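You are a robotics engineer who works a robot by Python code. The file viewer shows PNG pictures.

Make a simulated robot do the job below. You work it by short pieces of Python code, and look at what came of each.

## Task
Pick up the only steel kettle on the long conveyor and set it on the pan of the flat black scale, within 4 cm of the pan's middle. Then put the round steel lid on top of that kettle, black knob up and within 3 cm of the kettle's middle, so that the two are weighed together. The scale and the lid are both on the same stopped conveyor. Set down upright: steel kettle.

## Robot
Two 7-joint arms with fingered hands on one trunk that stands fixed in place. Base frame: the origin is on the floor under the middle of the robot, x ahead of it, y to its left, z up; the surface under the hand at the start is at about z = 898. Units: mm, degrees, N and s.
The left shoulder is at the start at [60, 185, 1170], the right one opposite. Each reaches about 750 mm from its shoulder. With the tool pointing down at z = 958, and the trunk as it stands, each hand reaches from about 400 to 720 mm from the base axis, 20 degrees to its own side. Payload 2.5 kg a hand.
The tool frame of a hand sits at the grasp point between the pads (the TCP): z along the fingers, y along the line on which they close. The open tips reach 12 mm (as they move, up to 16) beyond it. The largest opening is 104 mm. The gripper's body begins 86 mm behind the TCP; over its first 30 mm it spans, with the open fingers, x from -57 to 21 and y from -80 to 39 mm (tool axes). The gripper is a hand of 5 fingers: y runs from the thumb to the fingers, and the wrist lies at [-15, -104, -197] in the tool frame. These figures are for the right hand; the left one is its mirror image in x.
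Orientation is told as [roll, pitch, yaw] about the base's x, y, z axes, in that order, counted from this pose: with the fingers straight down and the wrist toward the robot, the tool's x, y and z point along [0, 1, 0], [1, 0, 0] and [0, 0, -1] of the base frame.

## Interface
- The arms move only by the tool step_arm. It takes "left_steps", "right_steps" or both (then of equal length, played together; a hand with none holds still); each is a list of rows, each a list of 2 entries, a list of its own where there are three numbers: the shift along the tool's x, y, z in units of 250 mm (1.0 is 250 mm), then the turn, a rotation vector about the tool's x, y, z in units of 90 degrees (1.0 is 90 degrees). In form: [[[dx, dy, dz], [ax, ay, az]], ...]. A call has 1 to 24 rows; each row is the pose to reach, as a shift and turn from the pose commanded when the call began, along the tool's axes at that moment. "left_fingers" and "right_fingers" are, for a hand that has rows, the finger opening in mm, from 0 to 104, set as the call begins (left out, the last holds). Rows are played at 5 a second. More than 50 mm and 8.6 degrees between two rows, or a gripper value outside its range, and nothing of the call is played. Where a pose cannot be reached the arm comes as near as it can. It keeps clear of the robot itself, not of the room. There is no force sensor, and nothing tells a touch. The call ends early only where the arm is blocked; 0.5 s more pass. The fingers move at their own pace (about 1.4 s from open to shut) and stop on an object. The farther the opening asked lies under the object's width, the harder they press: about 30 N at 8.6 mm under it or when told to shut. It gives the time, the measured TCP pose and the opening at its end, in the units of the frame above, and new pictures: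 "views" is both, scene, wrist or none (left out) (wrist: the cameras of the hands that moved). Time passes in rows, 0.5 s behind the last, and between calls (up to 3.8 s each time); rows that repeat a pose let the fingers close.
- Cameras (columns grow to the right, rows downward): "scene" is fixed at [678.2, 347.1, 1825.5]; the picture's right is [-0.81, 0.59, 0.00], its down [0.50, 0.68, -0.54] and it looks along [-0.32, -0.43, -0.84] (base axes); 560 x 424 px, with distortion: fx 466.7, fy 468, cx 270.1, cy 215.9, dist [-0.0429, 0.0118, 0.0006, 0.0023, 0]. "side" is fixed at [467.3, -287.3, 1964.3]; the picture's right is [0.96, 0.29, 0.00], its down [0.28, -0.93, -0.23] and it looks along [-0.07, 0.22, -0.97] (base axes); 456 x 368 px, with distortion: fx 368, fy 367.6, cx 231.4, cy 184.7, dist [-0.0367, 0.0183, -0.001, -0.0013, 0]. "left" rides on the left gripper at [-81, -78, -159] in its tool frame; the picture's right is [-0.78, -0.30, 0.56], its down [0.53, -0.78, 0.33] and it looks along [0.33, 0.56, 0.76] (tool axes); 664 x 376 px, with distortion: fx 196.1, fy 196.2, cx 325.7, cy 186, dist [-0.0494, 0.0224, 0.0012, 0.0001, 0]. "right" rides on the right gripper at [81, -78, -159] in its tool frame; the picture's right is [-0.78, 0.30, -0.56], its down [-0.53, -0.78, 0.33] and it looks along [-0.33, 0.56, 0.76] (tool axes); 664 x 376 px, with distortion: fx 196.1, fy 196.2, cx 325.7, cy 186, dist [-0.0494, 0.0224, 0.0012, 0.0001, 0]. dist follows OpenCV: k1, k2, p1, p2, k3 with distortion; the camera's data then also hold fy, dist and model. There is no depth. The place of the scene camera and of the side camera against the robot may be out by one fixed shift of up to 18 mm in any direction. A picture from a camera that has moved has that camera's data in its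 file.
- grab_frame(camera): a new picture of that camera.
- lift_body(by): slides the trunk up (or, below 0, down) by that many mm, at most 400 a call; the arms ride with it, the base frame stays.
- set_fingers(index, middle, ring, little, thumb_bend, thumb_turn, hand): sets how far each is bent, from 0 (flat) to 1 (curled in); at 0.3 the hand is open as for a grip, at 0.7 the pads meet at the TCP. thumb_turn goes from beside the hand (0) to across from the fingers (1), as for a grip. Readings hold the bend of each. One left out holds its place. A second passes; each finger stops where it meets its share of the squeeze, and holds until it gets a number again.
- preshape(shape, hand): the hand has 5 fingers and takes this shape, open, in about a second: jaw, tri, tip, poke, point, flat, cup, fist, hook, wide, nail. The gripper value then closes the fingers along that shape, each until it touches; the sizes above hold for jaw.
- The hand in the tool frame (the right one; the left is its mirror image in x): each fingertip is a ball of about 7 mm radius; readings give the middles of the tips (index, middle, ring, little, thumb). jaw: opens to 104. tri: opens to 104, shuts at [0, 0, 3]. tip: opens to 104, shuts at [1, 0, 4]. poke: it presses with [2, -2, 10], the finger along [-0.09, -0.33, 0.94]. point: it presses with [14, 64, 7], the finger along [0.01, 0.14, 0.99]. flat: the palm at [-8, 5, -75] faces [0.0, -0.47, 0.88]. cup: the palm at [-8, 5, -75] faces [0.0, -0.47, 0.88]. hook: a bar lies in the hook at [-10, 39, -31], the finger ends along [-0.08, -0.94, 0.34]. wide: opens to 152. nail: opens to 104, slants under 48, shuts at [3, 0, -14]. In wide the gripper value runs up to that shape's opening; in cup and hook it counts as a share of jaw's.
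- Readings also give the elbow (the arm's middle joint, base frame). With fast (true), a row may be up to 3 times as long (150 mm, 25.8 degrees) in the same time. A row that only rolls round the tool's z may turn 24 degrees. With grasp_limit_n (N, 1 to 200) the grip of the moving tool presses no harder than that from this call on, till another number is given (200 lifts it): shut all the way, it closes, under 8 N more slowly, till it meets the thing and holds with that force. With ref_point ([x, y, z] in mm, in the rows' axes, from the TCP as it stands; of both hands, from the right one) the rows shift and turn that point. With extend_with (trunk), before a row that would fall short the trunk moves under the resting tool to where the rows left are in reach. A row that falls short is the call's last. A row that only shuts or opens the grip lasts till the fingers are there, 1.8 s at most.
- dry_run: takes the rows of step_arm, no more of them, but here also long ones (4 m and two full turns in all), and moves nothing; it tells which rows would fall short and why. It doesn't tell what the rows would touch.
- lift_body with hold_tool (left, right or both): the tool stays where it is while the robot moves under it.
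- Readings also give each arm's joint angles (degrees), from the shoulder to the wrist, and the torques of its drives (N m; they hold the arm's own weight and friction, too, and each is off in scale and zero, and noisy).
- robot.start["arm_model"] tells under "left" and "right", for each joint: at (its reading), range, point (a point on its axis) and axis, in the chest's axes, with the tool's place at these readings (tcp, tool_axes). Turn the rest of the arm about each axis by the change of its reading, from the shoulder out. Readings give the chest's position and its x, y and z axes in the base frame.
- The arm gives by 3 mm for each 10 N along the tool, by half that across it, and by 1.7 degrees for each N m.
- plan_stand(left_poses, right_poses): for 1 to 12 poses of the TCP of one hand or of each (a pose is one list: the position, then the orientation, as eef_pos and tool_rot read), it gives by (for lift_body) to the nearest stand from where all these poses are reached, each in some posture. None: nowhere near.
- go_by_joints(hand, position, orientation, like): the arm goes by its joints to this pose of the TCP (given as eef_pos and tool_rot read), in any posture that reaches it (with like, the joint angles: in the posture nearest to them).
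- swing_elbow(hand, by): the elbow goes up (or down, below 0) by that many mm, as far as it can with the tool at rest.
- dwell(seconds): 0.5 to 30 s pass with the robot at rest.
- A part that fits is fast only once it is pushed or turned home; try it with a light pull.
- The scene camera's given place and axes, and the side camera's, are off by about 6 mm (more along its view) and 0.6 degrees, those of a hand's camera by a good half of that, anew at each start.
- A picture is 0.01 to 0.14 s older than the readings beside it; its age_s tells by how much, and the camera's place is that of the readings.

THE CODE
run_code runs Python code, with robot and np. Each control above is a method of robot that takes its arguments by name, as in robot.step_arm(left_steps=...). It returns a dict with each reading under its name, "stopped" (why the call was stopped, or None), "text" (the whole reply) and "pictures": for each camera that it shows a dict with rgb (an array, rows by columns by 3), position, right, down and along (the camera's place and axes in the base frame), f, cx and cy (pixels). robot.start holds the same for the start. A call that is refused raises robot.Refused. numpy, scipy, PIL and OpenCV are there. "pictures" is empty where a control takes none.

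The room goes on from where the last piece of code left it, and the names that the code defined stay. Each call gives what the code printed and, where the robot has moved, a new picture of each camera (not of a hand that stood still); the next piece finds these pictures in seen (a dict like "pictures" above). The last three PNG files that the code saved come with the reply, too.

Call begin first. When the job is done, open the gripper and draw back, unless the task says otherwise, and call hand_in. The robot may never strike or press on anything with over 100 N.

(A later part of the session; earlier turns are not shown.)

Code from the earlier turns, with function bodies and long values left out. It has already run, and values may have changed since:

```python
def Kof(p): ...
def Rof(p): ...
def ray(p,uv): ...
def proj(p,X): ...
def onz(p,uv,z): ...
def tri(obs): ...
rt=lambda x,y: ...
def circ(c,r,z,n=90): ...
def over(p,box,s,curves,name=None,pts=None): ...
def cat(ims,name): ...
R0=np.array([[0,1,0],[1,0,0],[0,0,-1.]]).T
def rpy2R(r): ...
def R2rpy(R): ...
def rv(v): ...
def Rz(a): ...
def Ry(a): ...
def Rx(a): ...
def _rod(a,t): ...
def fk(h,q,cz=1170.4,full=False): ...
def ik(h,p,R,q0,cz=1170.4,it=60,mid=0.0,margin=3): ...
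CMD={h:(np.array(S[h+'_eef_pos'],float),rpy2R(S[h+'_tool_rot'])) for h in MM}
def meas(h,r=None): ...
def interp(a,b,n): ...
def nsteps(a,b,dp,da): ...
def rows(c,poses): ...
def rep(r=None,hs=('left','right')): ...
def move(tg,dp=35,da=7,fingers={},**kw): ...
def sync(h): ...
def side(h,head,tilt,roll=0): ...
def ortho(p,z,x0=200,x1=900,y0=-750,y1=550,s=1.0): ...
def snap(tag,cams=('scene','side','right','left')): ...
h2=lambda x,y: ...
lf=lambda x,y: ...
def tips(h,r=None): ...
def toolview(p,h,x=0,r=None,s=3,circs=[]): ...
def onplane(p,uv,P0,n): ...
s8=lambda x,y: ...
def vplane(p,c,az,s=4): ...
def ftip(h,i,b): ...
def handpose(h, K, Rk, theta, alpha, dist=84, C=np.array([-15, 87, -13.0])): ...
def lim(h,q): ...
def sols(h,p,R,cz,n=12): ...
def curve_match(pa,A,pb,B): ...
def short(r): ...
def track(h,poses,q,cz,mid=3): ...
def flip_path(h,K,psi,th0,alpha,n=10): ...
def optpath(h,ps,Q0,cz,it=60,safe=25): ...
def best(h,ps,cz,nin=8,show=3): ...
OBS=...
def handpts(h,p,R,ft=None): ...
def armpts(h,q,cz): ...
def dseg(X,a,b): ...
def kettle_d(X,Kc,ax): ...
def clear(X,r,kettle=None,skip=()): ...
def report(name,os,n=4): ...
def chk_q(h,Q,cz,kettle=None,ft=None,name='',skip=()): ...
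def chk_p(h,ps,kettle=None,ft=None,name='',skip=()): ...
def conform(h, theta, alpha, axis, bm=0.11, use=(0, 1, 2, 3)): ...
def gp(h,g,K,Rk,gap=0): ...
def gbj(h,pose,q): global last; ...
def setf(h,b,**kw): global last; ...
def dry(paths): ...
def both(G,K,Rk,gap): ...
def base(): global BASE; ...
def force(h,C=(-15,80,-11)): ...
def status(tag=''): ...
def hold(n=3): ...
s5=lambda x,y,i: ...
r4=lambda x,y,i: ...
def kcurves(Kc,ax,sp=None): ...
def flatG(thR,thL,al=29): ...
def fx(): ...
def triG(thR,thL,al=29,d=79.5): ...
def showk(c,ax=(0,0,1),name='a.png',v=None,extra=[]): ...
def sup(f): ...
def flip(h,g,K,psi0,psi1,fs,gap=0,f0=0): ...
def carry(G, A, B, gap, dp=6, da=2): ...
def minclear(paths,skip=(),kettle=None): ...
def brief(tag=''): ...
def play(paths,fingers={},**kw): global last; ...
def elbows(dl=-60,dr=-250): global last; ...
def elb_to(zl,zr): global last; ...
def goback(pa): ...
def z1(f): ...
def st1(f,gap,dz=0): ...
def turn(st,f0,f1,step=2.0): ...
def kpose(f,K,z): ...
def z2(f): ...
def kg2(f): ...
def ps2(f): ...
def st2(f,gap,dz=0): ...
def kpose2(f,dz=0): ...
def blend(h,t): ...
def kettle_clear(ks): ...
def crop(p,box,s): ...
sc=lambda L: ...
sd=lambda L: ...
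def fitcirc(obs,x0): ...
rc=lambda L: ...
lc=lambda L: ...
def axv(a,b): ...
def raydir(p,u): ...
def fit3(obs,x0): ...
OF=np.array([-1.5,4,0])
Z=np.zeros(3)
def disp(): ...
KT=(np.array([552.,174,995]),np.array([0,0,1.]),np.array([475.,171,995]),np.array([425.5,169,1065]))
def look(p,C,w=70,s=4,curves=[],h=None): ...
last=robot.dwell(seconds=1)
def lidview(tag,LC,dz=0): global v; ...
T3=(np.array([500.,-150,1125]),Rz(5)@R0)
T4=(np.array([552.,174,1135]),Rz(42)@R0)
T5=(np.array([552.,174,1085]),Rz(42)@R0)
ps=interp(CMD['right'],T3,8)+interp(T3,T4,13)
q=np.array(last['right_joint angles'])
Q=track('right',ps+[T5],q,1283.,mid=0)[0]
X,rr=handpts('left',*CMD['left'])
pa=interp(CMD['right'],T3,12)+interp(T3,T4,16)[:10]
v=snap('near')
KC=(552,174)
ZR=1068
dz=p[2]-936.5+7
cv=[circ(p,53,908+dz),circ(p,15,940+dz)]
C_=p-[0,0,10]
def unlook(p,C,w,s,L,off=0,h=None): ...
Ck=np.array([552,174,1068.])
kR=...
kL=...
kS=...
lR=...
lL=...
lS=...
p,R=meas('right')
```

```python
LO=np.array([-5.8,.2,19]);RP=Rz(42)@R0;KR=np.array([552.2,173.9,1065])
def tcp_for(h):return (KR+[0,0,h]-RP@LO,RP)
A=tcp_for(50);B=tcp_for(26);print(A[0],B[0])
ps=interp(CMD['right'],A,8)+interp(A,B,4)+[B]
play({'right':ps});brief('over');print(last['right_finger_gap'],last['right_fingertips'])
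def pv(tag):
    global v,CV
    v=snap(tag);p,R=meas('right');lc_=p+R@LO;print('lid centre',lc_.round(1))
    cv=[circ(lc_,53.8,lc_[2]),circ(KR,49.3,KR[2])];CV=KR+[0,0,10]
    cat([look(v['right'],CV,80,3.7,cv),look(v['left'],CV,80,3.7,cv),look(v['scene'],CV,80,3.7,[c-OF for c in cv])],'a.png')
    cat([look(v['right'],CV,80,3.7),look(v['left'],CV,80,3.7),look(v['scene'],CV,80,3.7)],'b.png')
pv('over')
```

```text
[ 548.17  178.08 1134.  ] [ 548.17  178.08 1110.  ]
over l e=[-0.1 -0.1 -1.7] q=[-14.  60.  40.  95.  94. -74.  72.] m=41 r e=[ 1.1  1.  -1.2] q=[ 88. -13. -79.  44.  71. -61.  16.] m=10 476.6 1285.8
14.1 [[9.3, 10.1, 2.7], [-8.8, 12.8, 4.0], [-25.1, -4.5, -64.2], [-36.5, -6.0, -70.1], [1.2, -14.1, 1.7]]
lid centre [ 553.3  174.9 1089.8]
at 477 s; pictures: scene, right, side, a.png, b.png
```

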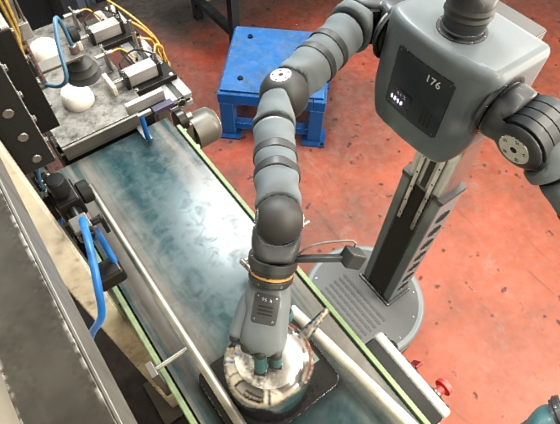

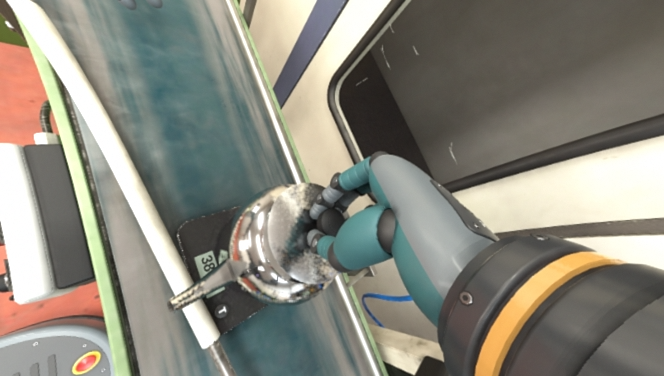

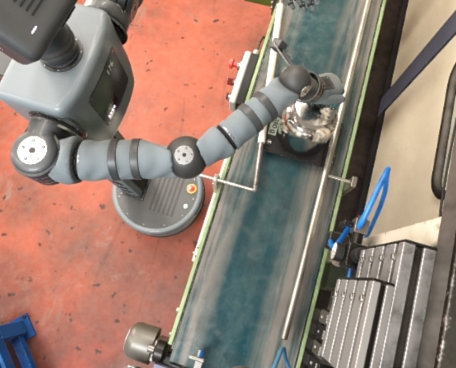

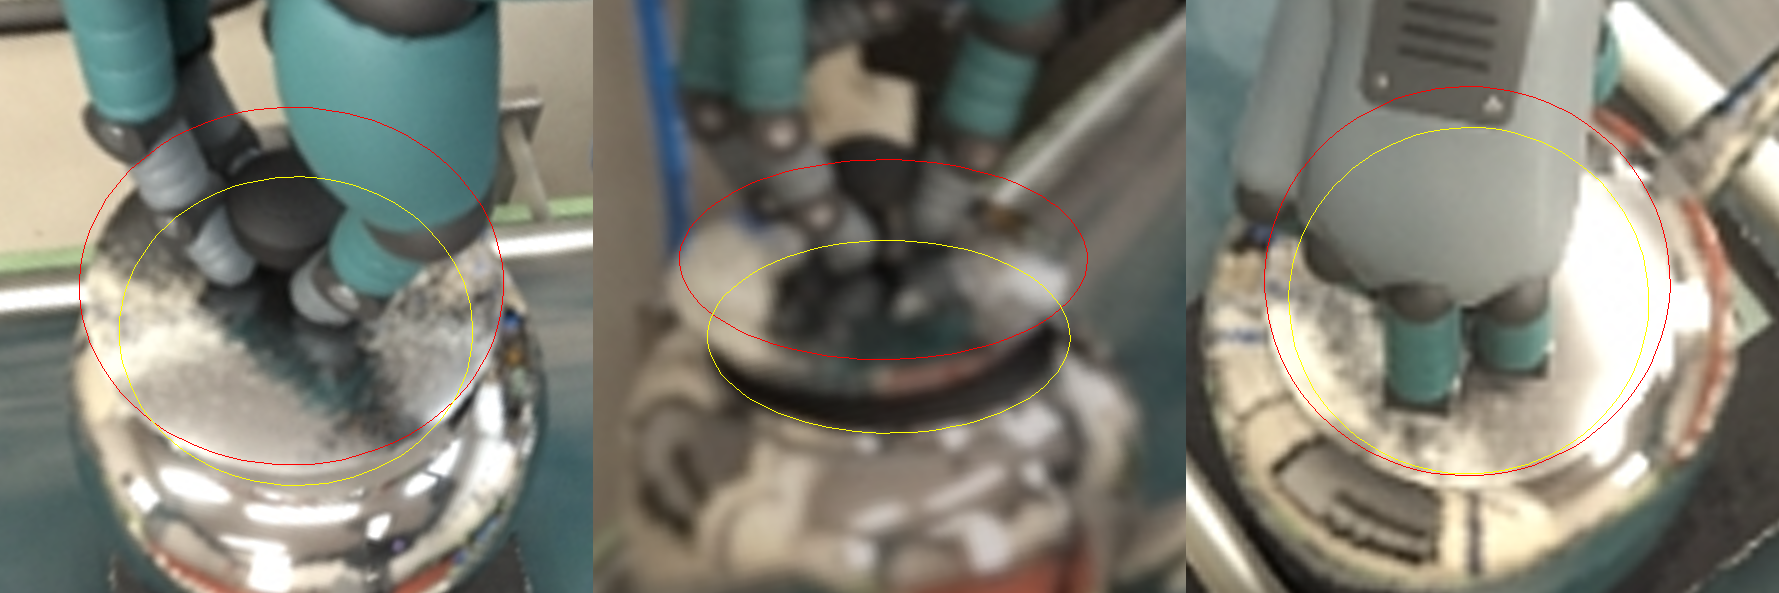

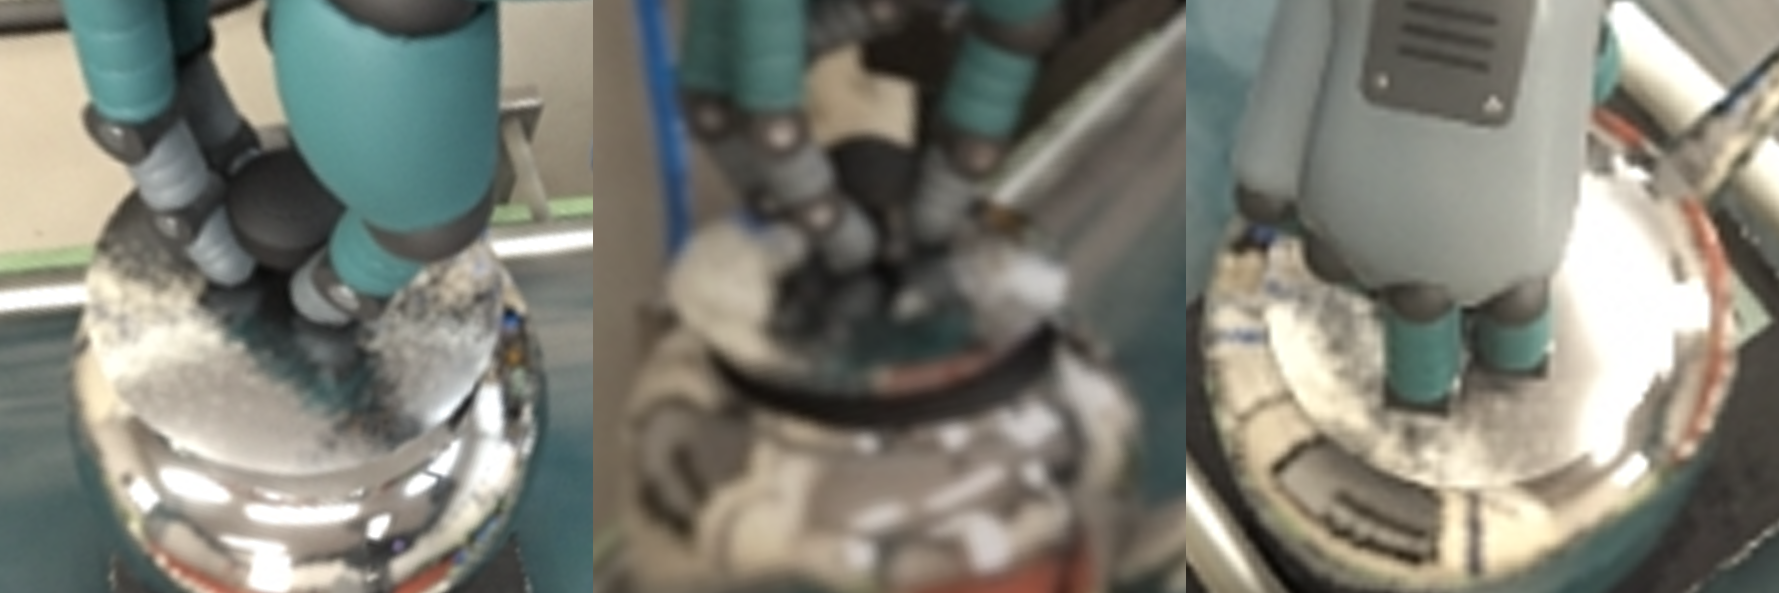

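```python
B=(B[0]+[-2.7,-4.6,-7],RP)
play({'right':interp(CMD['right'],B,3)+[B]});brief('over2')
pv('over2')
```

```text
over2 l e=[ 0.1 -0.1 -2.1] q=[-14.  60.  40.  94.  94. -73.  71.] m=42 r e=[ 0.  -0.6  0. ] q=[ 87. -10. -81.  48.  70. -60.  19.] m=12 478.1 1291.7
lid centre [ 549.5  168.7 1084. ]
at 478 s; pictures: scene, right, side, a.png, b.png
```

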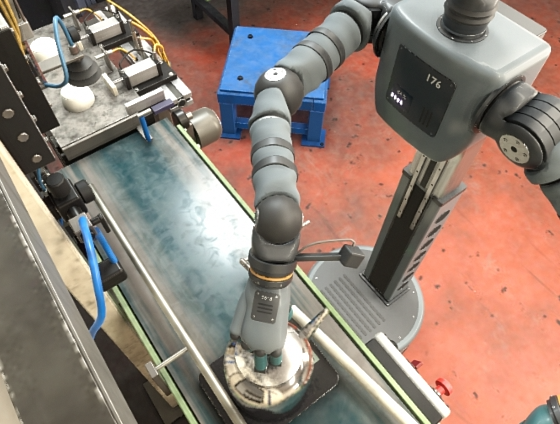

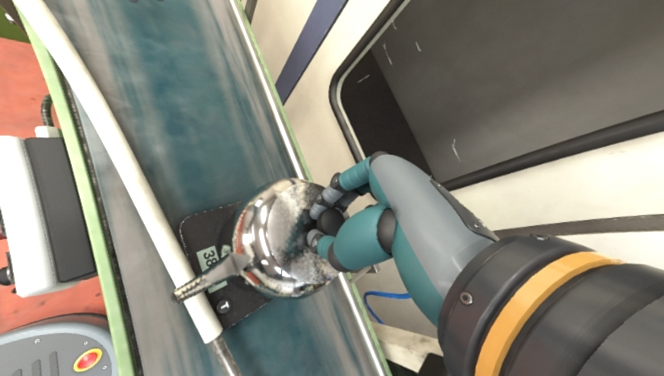

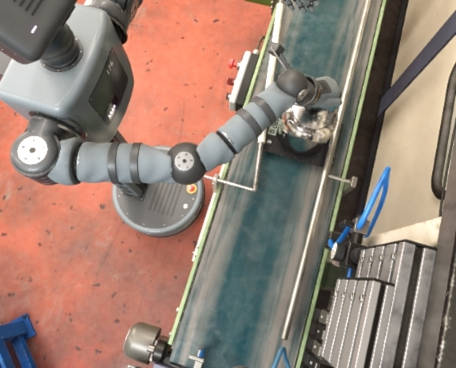

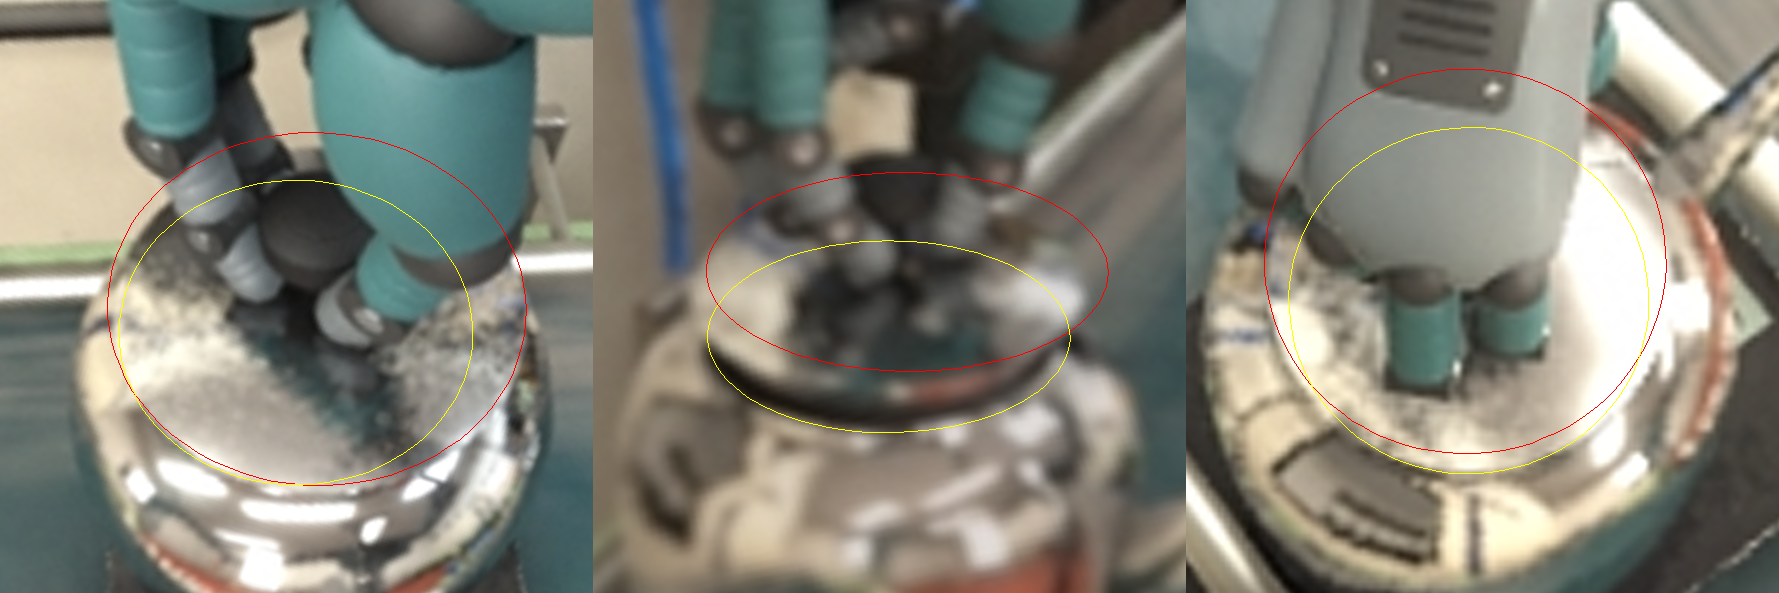

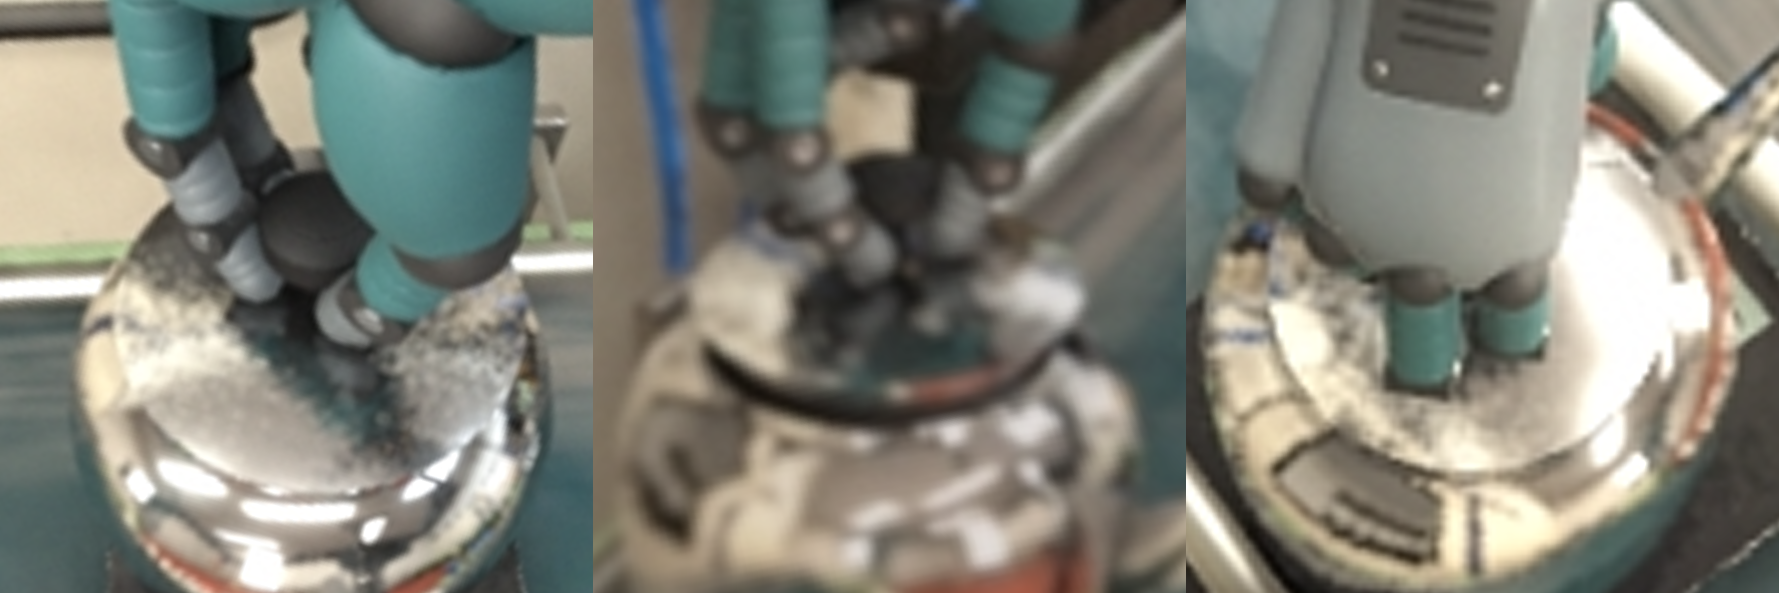

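```python
B=(B[0]+[0,1.2,-3],RP);play({'right':[B,B]});base()
ims=[];im2=[]
def disp():
    pl=robot.grab_frame(camera='left')['pictures']['left'];pr=robot.grab_frame(camera='right')['pictures']['right']
    ims.append(ortho(pr,921,440,500,130,215,4));im2.append(look(pl,CV,70,2.6,h=45))
for i in range(4):
    B=(B[0]+[0,0,-3],RP);play({'right':[B,B]})
    p,R=meas('right');F=force('right',(0,0,0));print(B[0][2],(p-B[0]).round(1),F.round(1),last['right_finger_gap'],np.array(last['right_fingertips'])[[0,1,4]].tolist());disp()
    if F[2]<-3:break
cat(ims,'c.png');cat(im2,'d.png');v=snap('x')
cat([look(v['right'],CV,80,3.7),look(v['left'],CV,80,3.7),look(v['scene'],CV,80,3.7)],'b.png')
```

```text
1097.0 [-0.3 -1.   1.5] [-0.3 -1.9 -1.4] 13.3 [[8.9, 8.7, 2.7], [-10.6, 13.3, 3.6], [0.5, -14.4, 1.7]]
1094.0 [-0.1 -0.5  2.1] [ 1.2 -0.5 -5.6] 15.5 [[8.5, 9.9, 3.2], [-9.8, 11.9, 2.7], [0.5, -14.4, 1.7]]
at 481 s; pictures: scene, right, side, c.png, d.png, b.png
```

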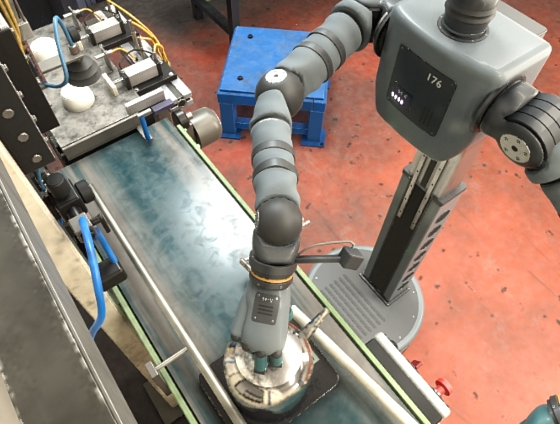

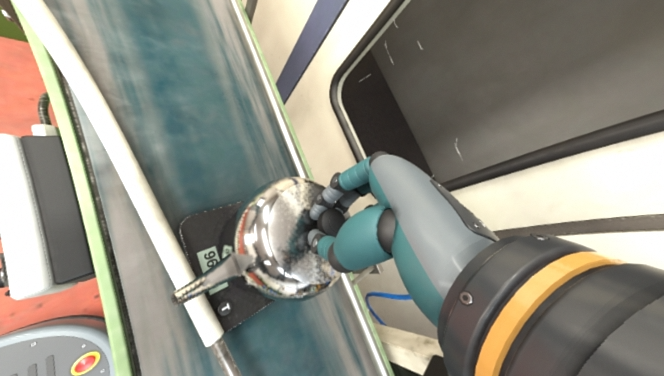

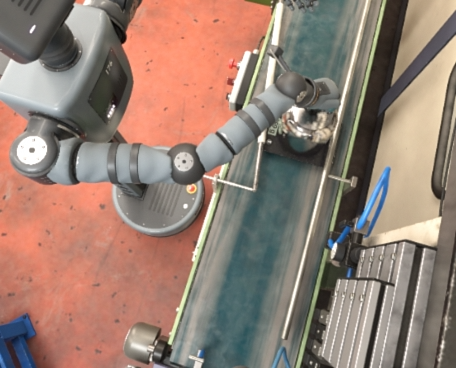

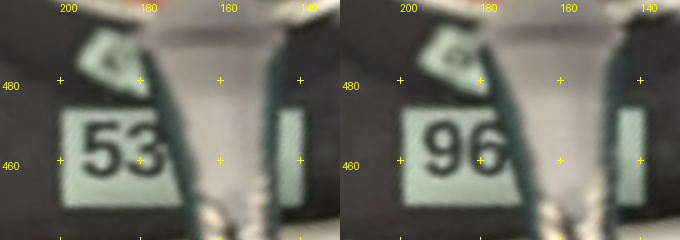

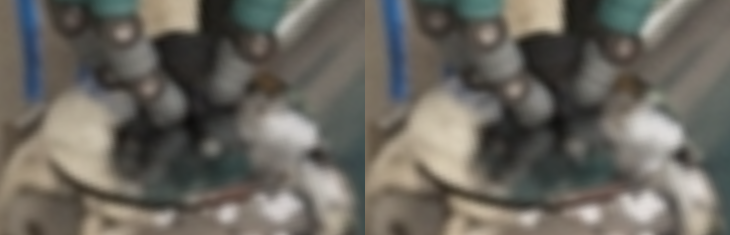

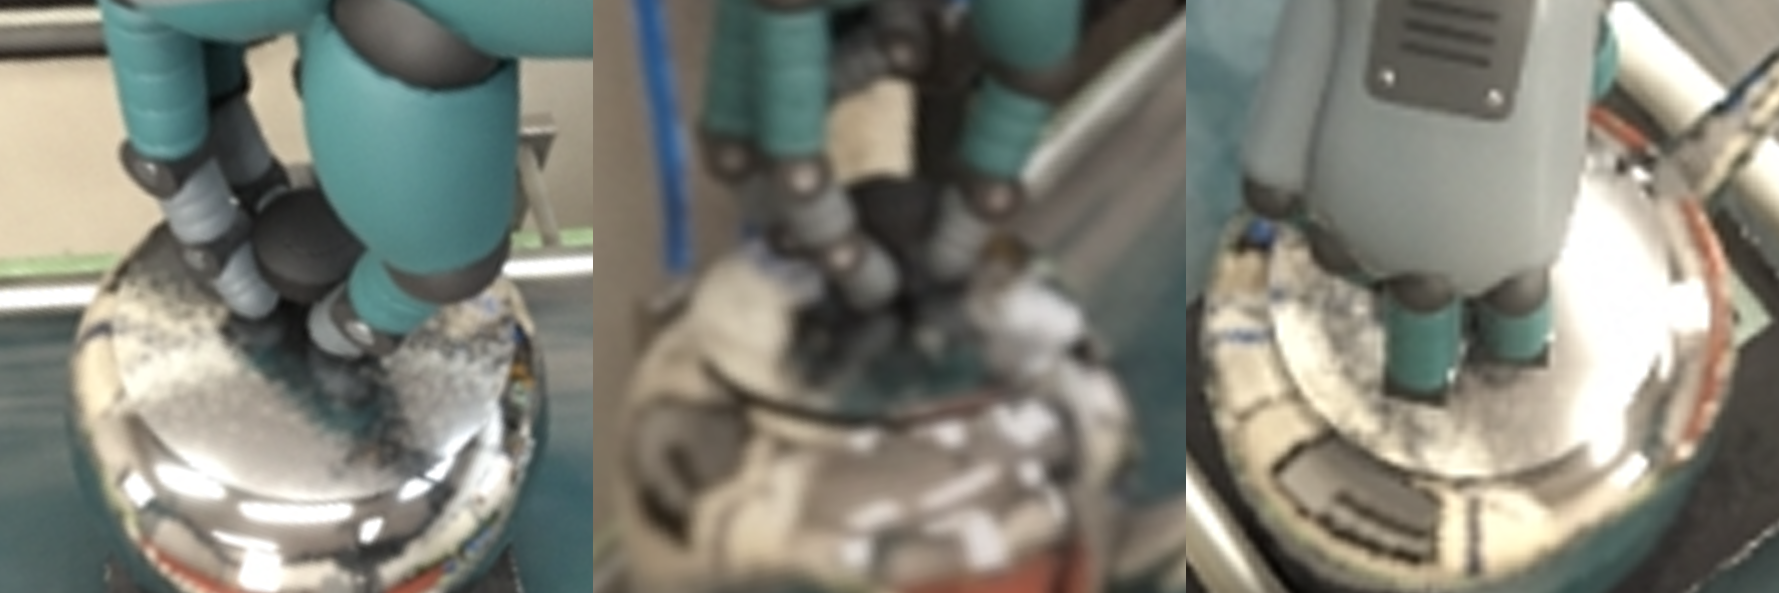

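```python
Bc=(B[0].copy(),RP);print(v['left']['position'])
U=(B[0]+[-15,15,125],RP)
U0=(B[0]+[0,0,20],RP)
ps=interp(CMD['right'],U0,4)+interp(U0,U,6)
r=dry({'right':ps})
if 'every row is in reach' in r['text']:
    play({'right':ps+[U]});brief('up');print(last['right_finger_gap'])
    v=snap('up');p,R=meas('right');lc_=p+R@LO;print(lc_)
    cat([look(v['left'],lc_,75,6,h=50),look(v['left'],KR,75,6,h=50)],'a.png')
```

```text
[ 373.2  498.1 1294.3]
every row is in reach
right fingertips at the last pose, as now bent (base frame): [[532.0, 201.0, 1216.0], [546.0, 190.0, 1216.0], [545.0, 168.0, 1284.0], [551.0, 158.0, 1289.0], [520.0, 180.0, 1217.0]]
up l e=[-0.2  0.  -2.1] q=[-14.  60.  39.  94.  94. -73.  71.] m=42 r e=[-1.4 -1.6 -0.1] q=[103. -16. -79.  39.  83. -68.  16.] m=7 483.1 1291.7
13.3
[ 533.05  183.85 1199.9 ]
at 483 s; pictures: scene, right, side, a.png
```

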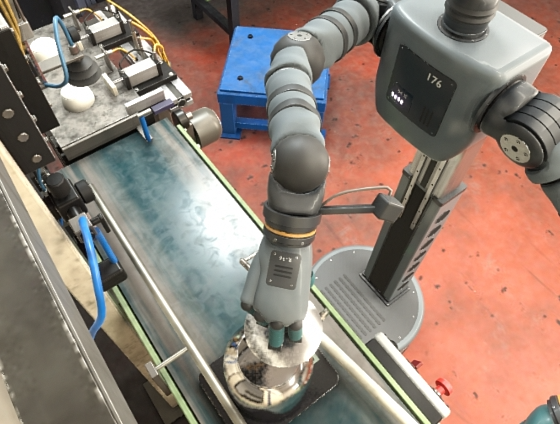

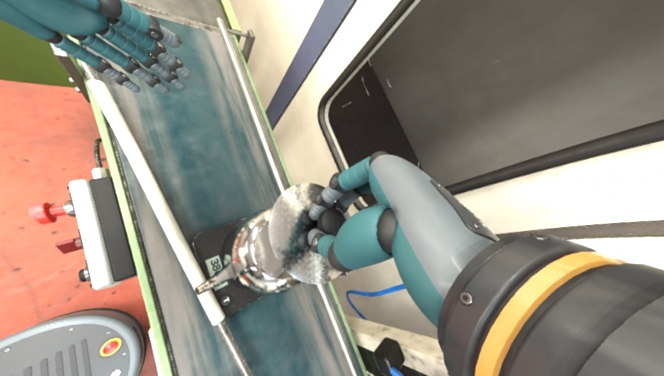

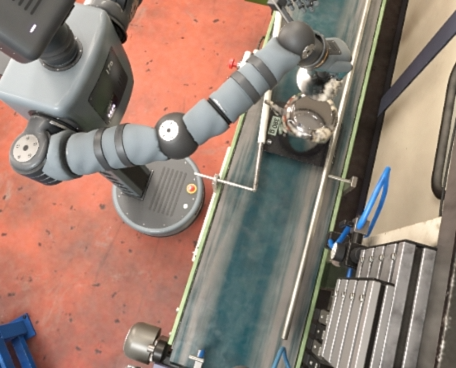

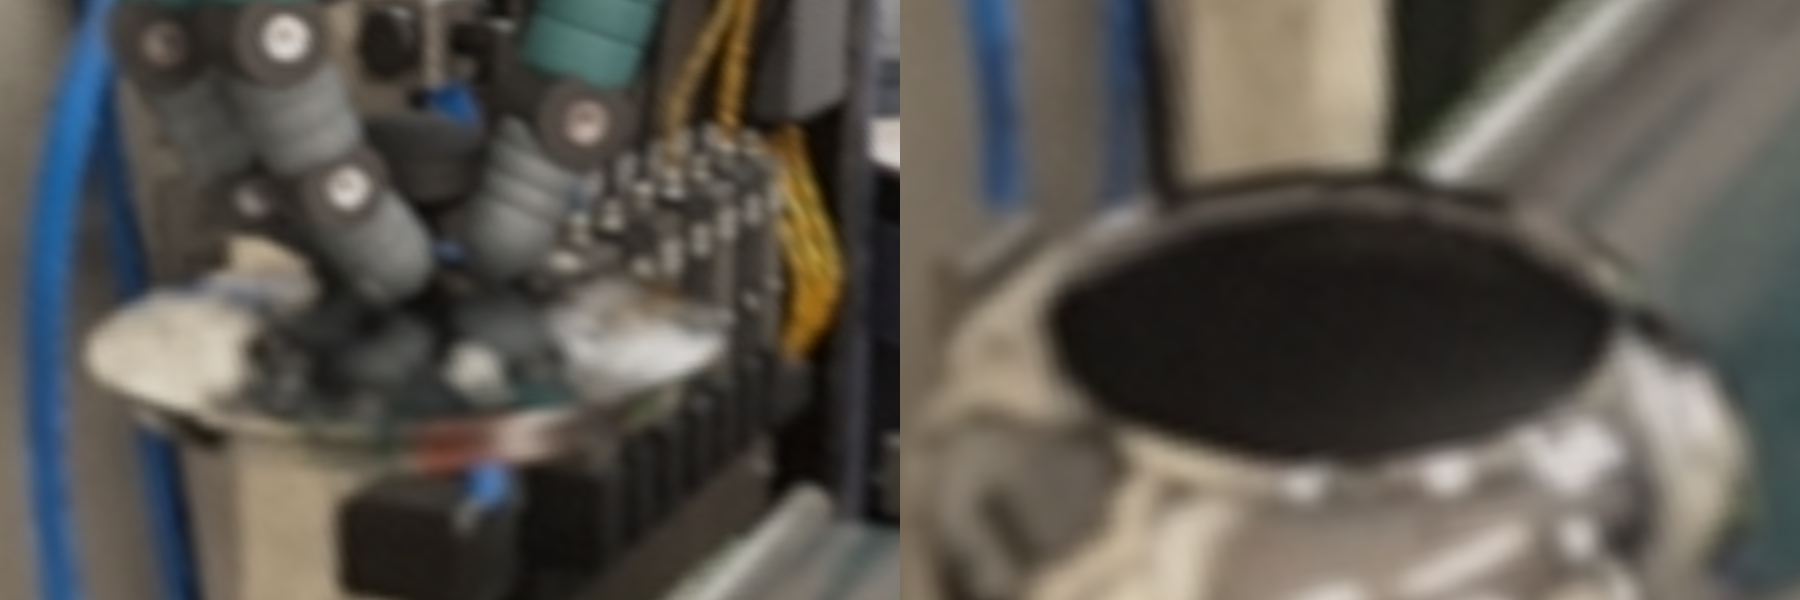

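```python
B=(np.array([Bc[0][0]+.6,Bc[0][1]+1.5,1102.]),RP)
U0=(B[0]+[0,0,18],RP)
play({'right':interp(CMD['right'],U0,7)+interp(U0,B,4)+[B,B]});brief('back');base()
def pv2(tag):
    global v
    v=snap(tag);p,R=meas('right');print('tcp',p.round(1),'lid',(p+R@LO).round(1),last['right_finger_gap'])
    cat([look(v['left'],CV,75,6,h=55),look(v['right'],CV,75,6,h=55)],'a.png')
    cat([look(v['scene'],CV,80,5.5),ortho(v['right'],921,440,500,130,215,6)],'b.png')
pv2('back')
```

```text
back l e=[ 0.1 -0.1 -2.1] q=[-14.  60.  40.  94.  94. -73.  71.] m=42 r e=[ 0.7 -1.  -0.3] q=[ 90. -11. -88.  47.  77. -56.  19.] m=12 486.0 1291.3
tcp [ 546.8  175.2 1101.7] lid [ 550.8  171.  1082.7] 12.4
at 486 s; pictures: scene, right, side, a.png, b.png
```

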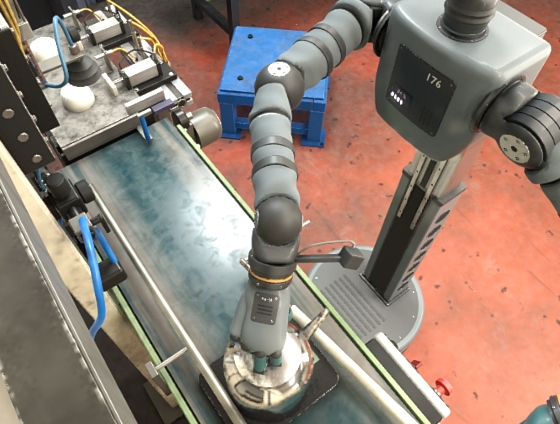

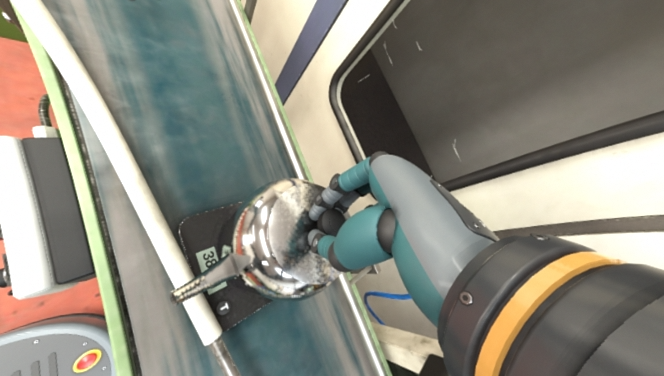

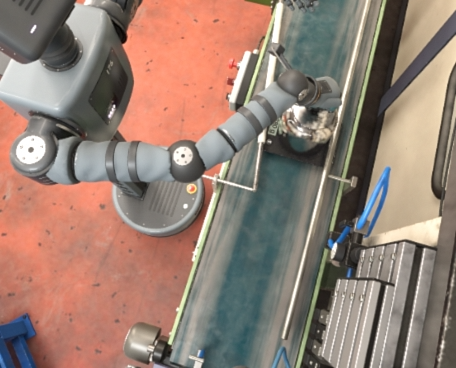

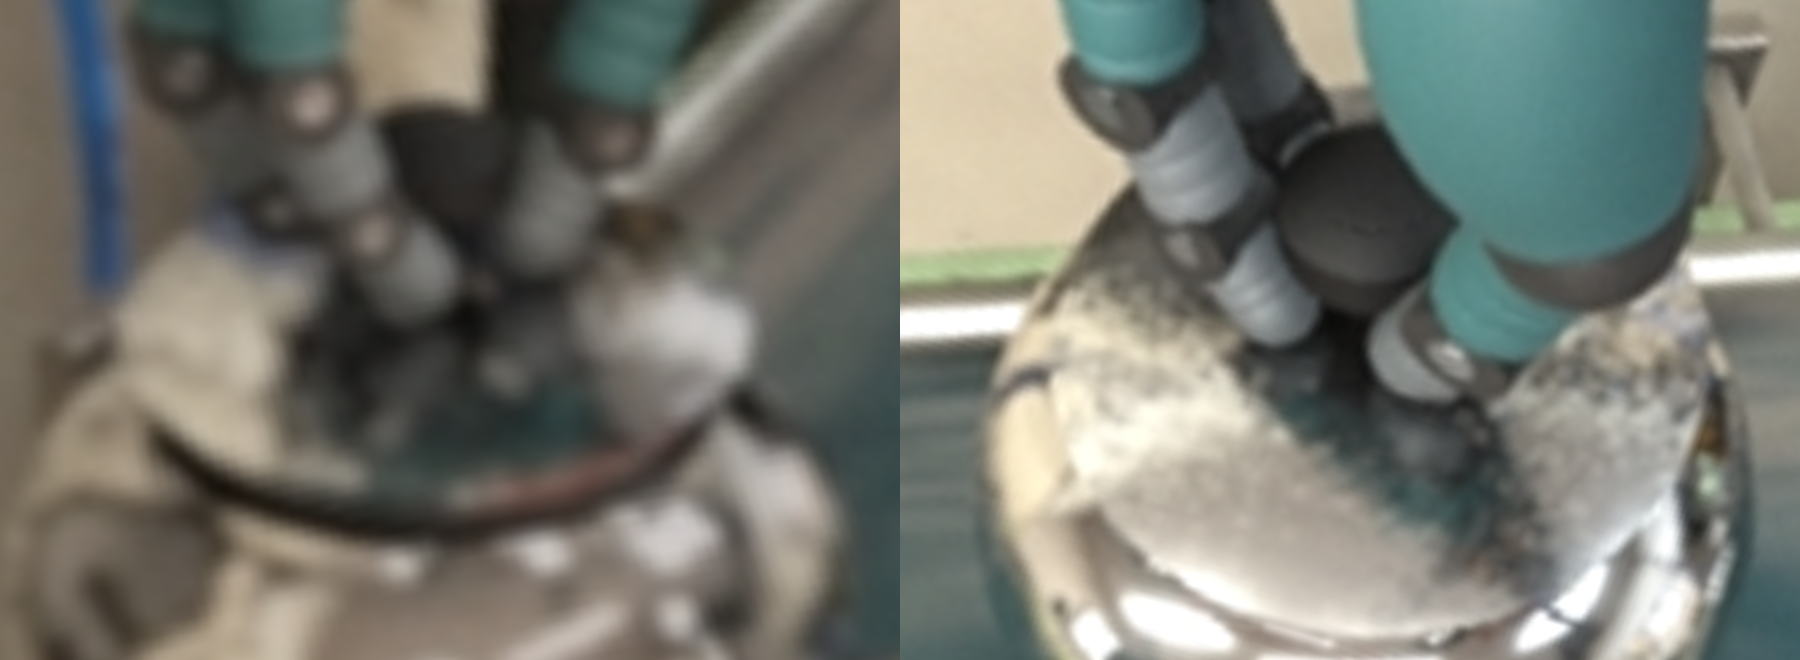

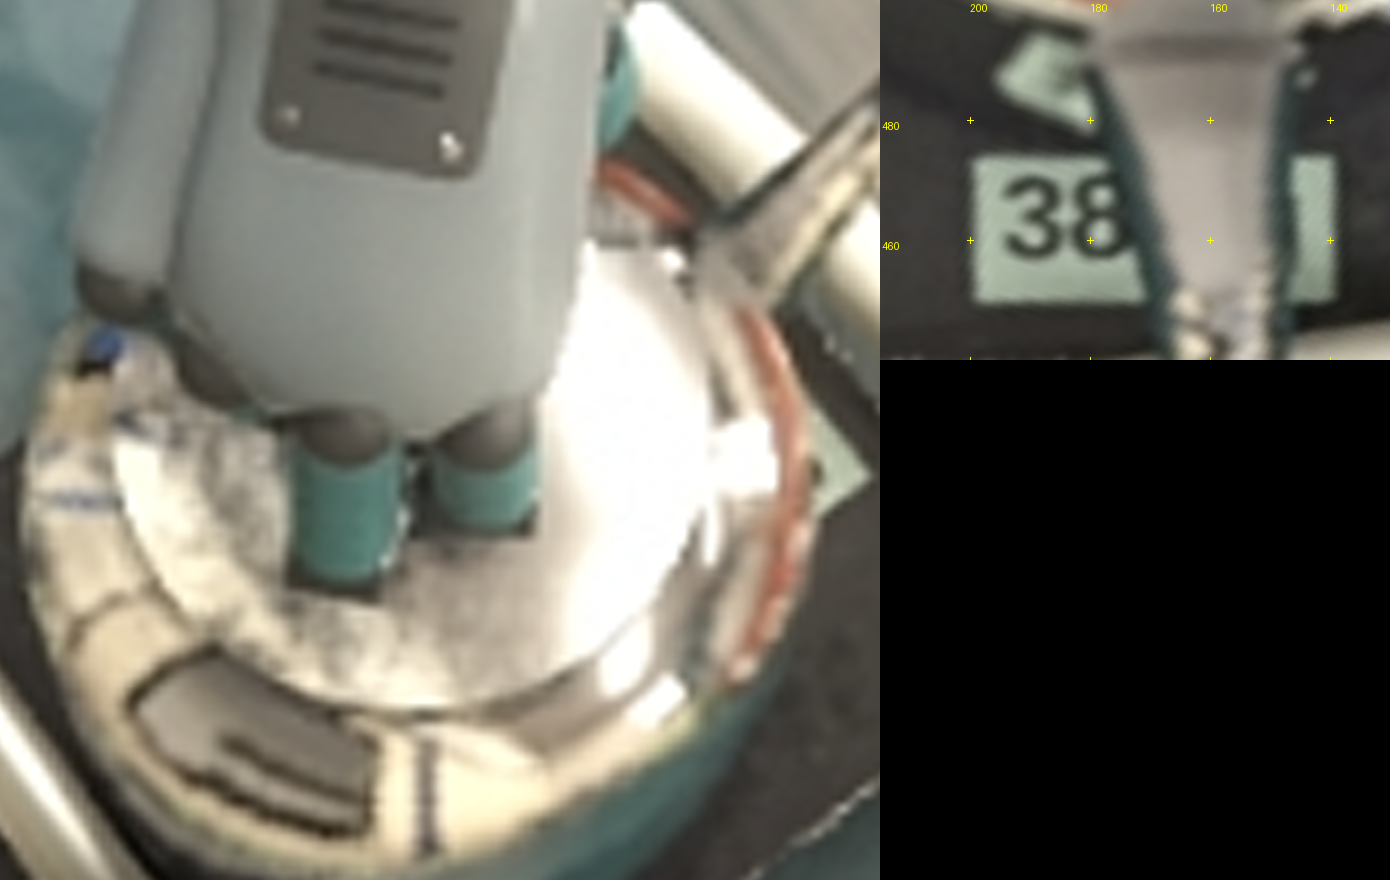

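```python
B=(B[0]+[-.8,1.6,-1],RP);play({'right':[B,B]});base()
ims=[];im2=[]
for i in range(7):
    B=(B[0]+[0,0,-2],RP);play({'right':[B,B]})
    p,R=meas('right');F=force('right',(0,0,0));print(B[0].round(1),(p-B[0]).round(1),F.round(1),last['right_finger_gap']);disp()
    if F[2]<-2.5:break
cat(ims,'c.png');pv2('y')
```

```text
[ 545.3  177.8 1099. ] [-0.4 -0.8  0. ] [-0.7 -1.4  0.5] 12.4
[ 545.3  177.8 1097. ] [ 0.2 -1.2  0.1] [-0.6 -0.4 -1.7] 12.4
[ 545.3  177.8 1095. ] [ 0.3 -0.8  1.2] [-0.6  0.2 -2.4] 12.8
[ 545.3  177.8 1093. ] [ 0.5 -1.   3.1] [ 0.7  0.6 -6.1] 12.4
tcp [ 545.8  176.8 1096.1] lid [ 549.9  172.7 1077.1] 12.4
at 489 s; pictures: scene, right, side, c.png, a.png, b.png
```

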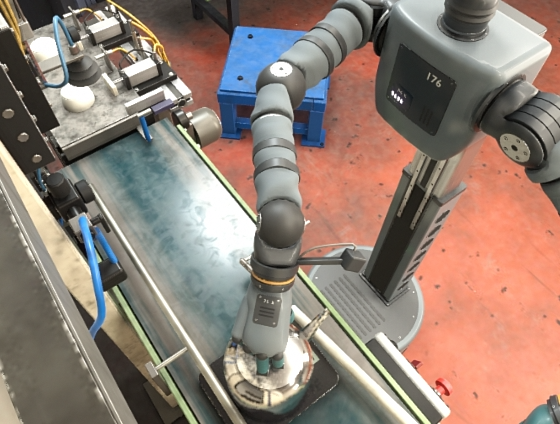

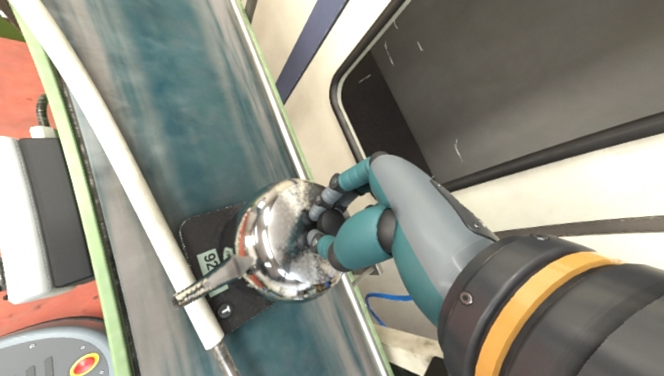

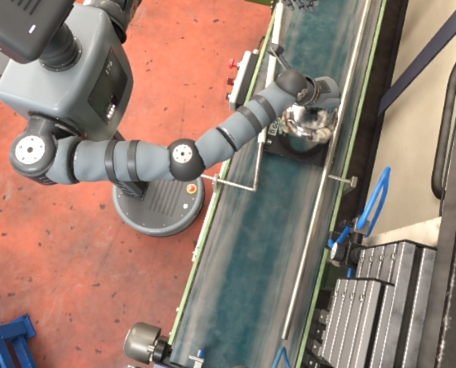

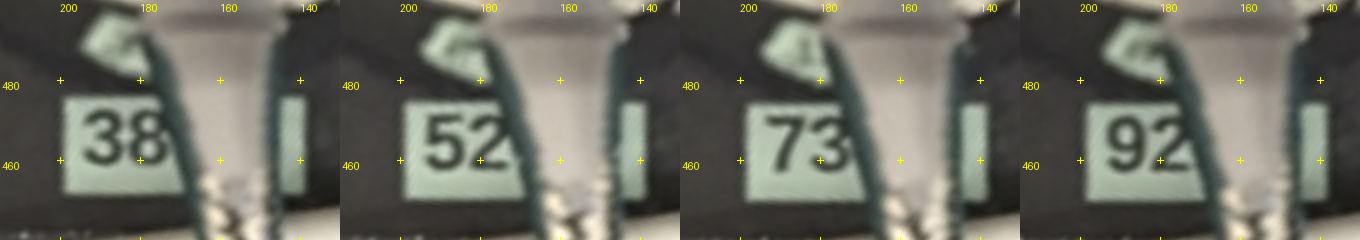

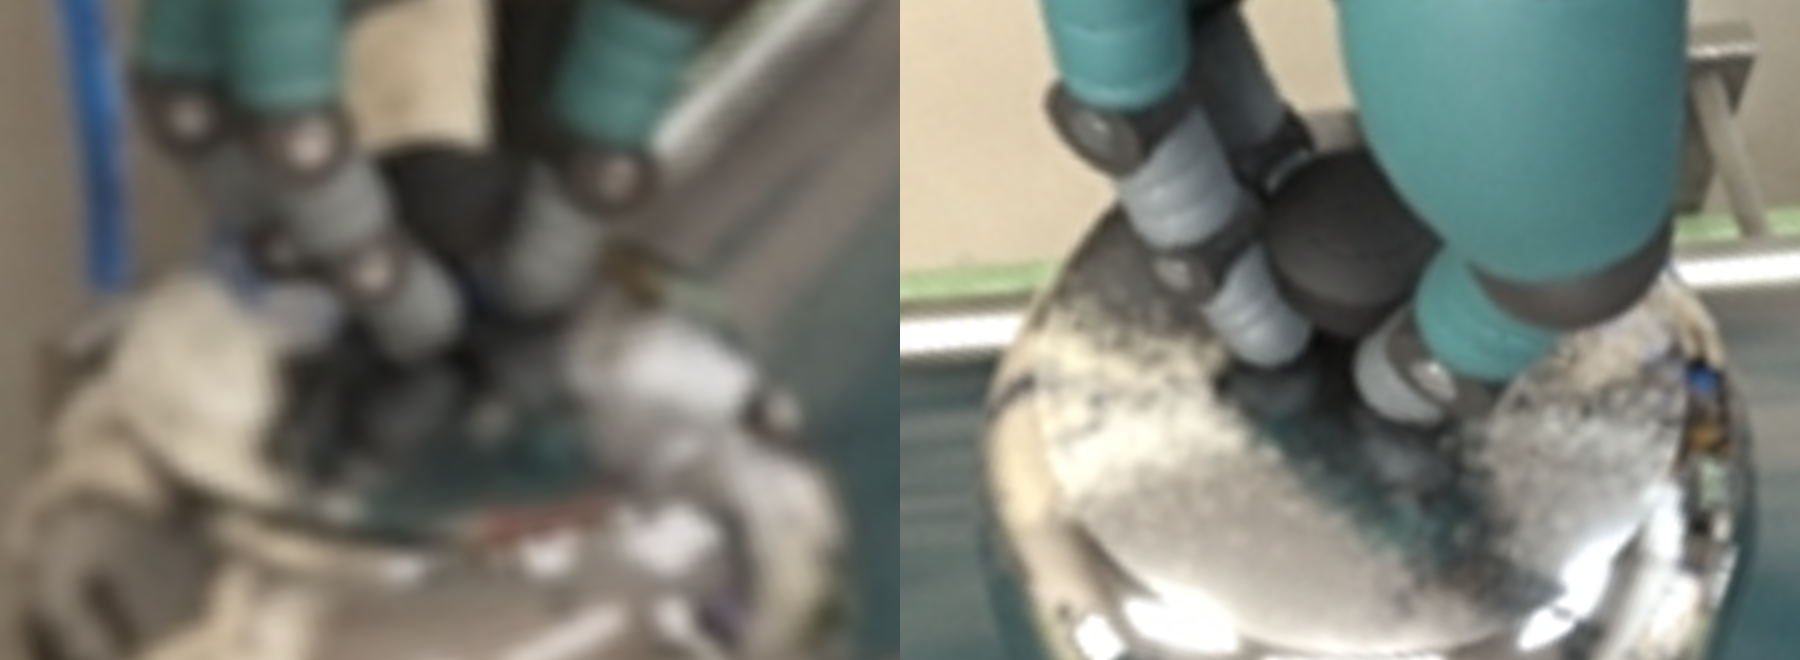

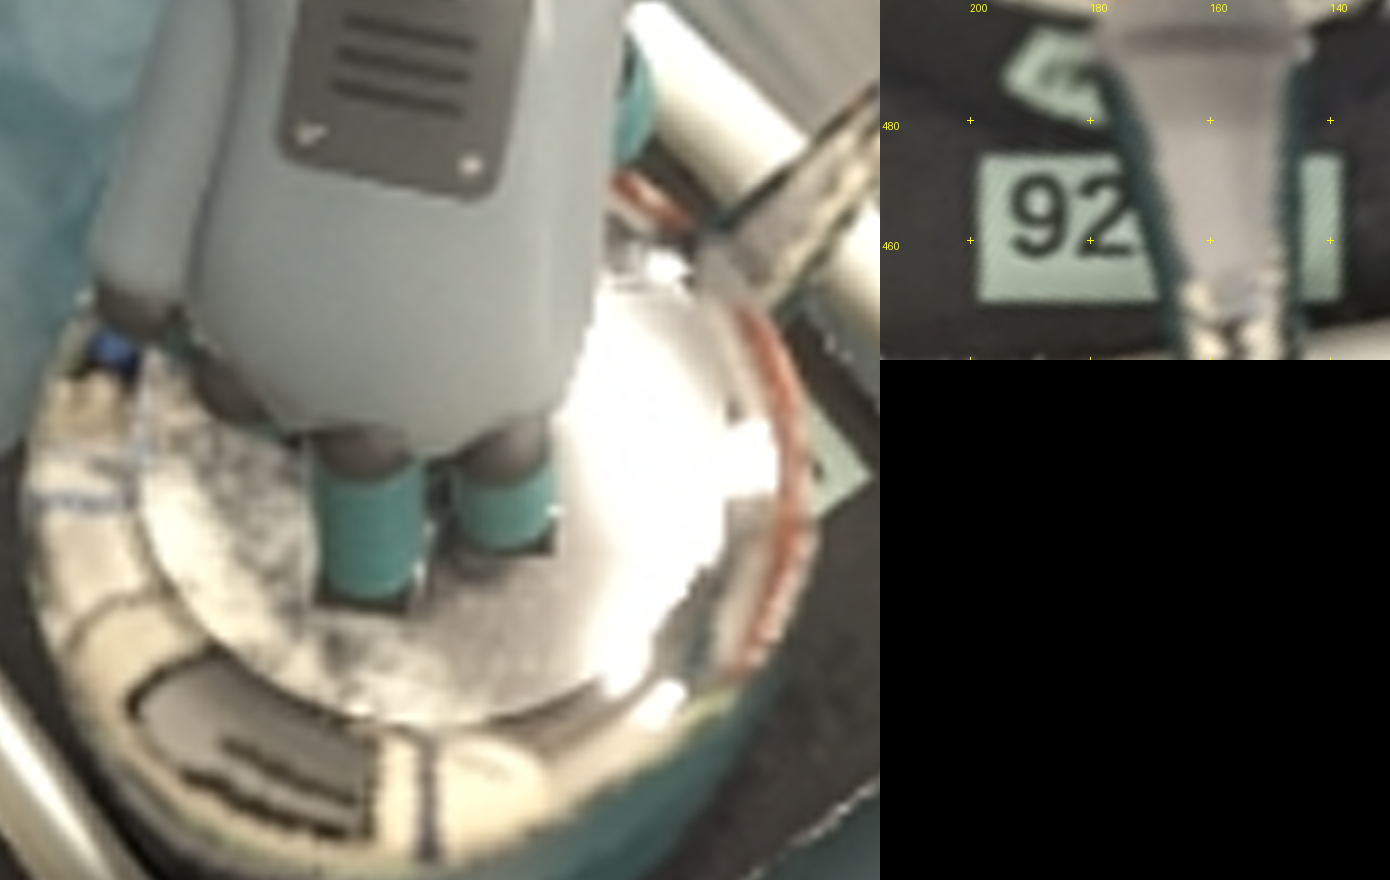

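```python
ims=[];im2=[]
for d in ([0,0,1.5],[.7,-.6,0],[.7,-.6,0]):
    B=(B[0]+d,RP);play({'right':[B,B]})
    p,R=meas('right');F=force('right',(0,0,0));print(B[0].round(1),(p-B[0]).round(1),F.round(1),last['right_finger_gap']);disp()
cat(ims,'c.png');pv2('y')
```

```text
[ 545.3  177.8 1094.5] [ 0.5 -1.   1.6] [-1.7 -2.5 -1.8] 12.4
[ 546.   177.2 1094.5] [-0.1 -0.4  1.6] [-0.5 -1.7 -3.2] 12.4
[ 546.7  176.6 1094.5] [ 0.  -0.1  1.7] [ 1.9 -0.3 -4.2] 12.4
tcp [ 546.7  176.5 1096.2] lid [ 550.8  172.3 1077.2] 12.4
at 490 s; pictures: scene, side, c.png, a.png, b.png
```

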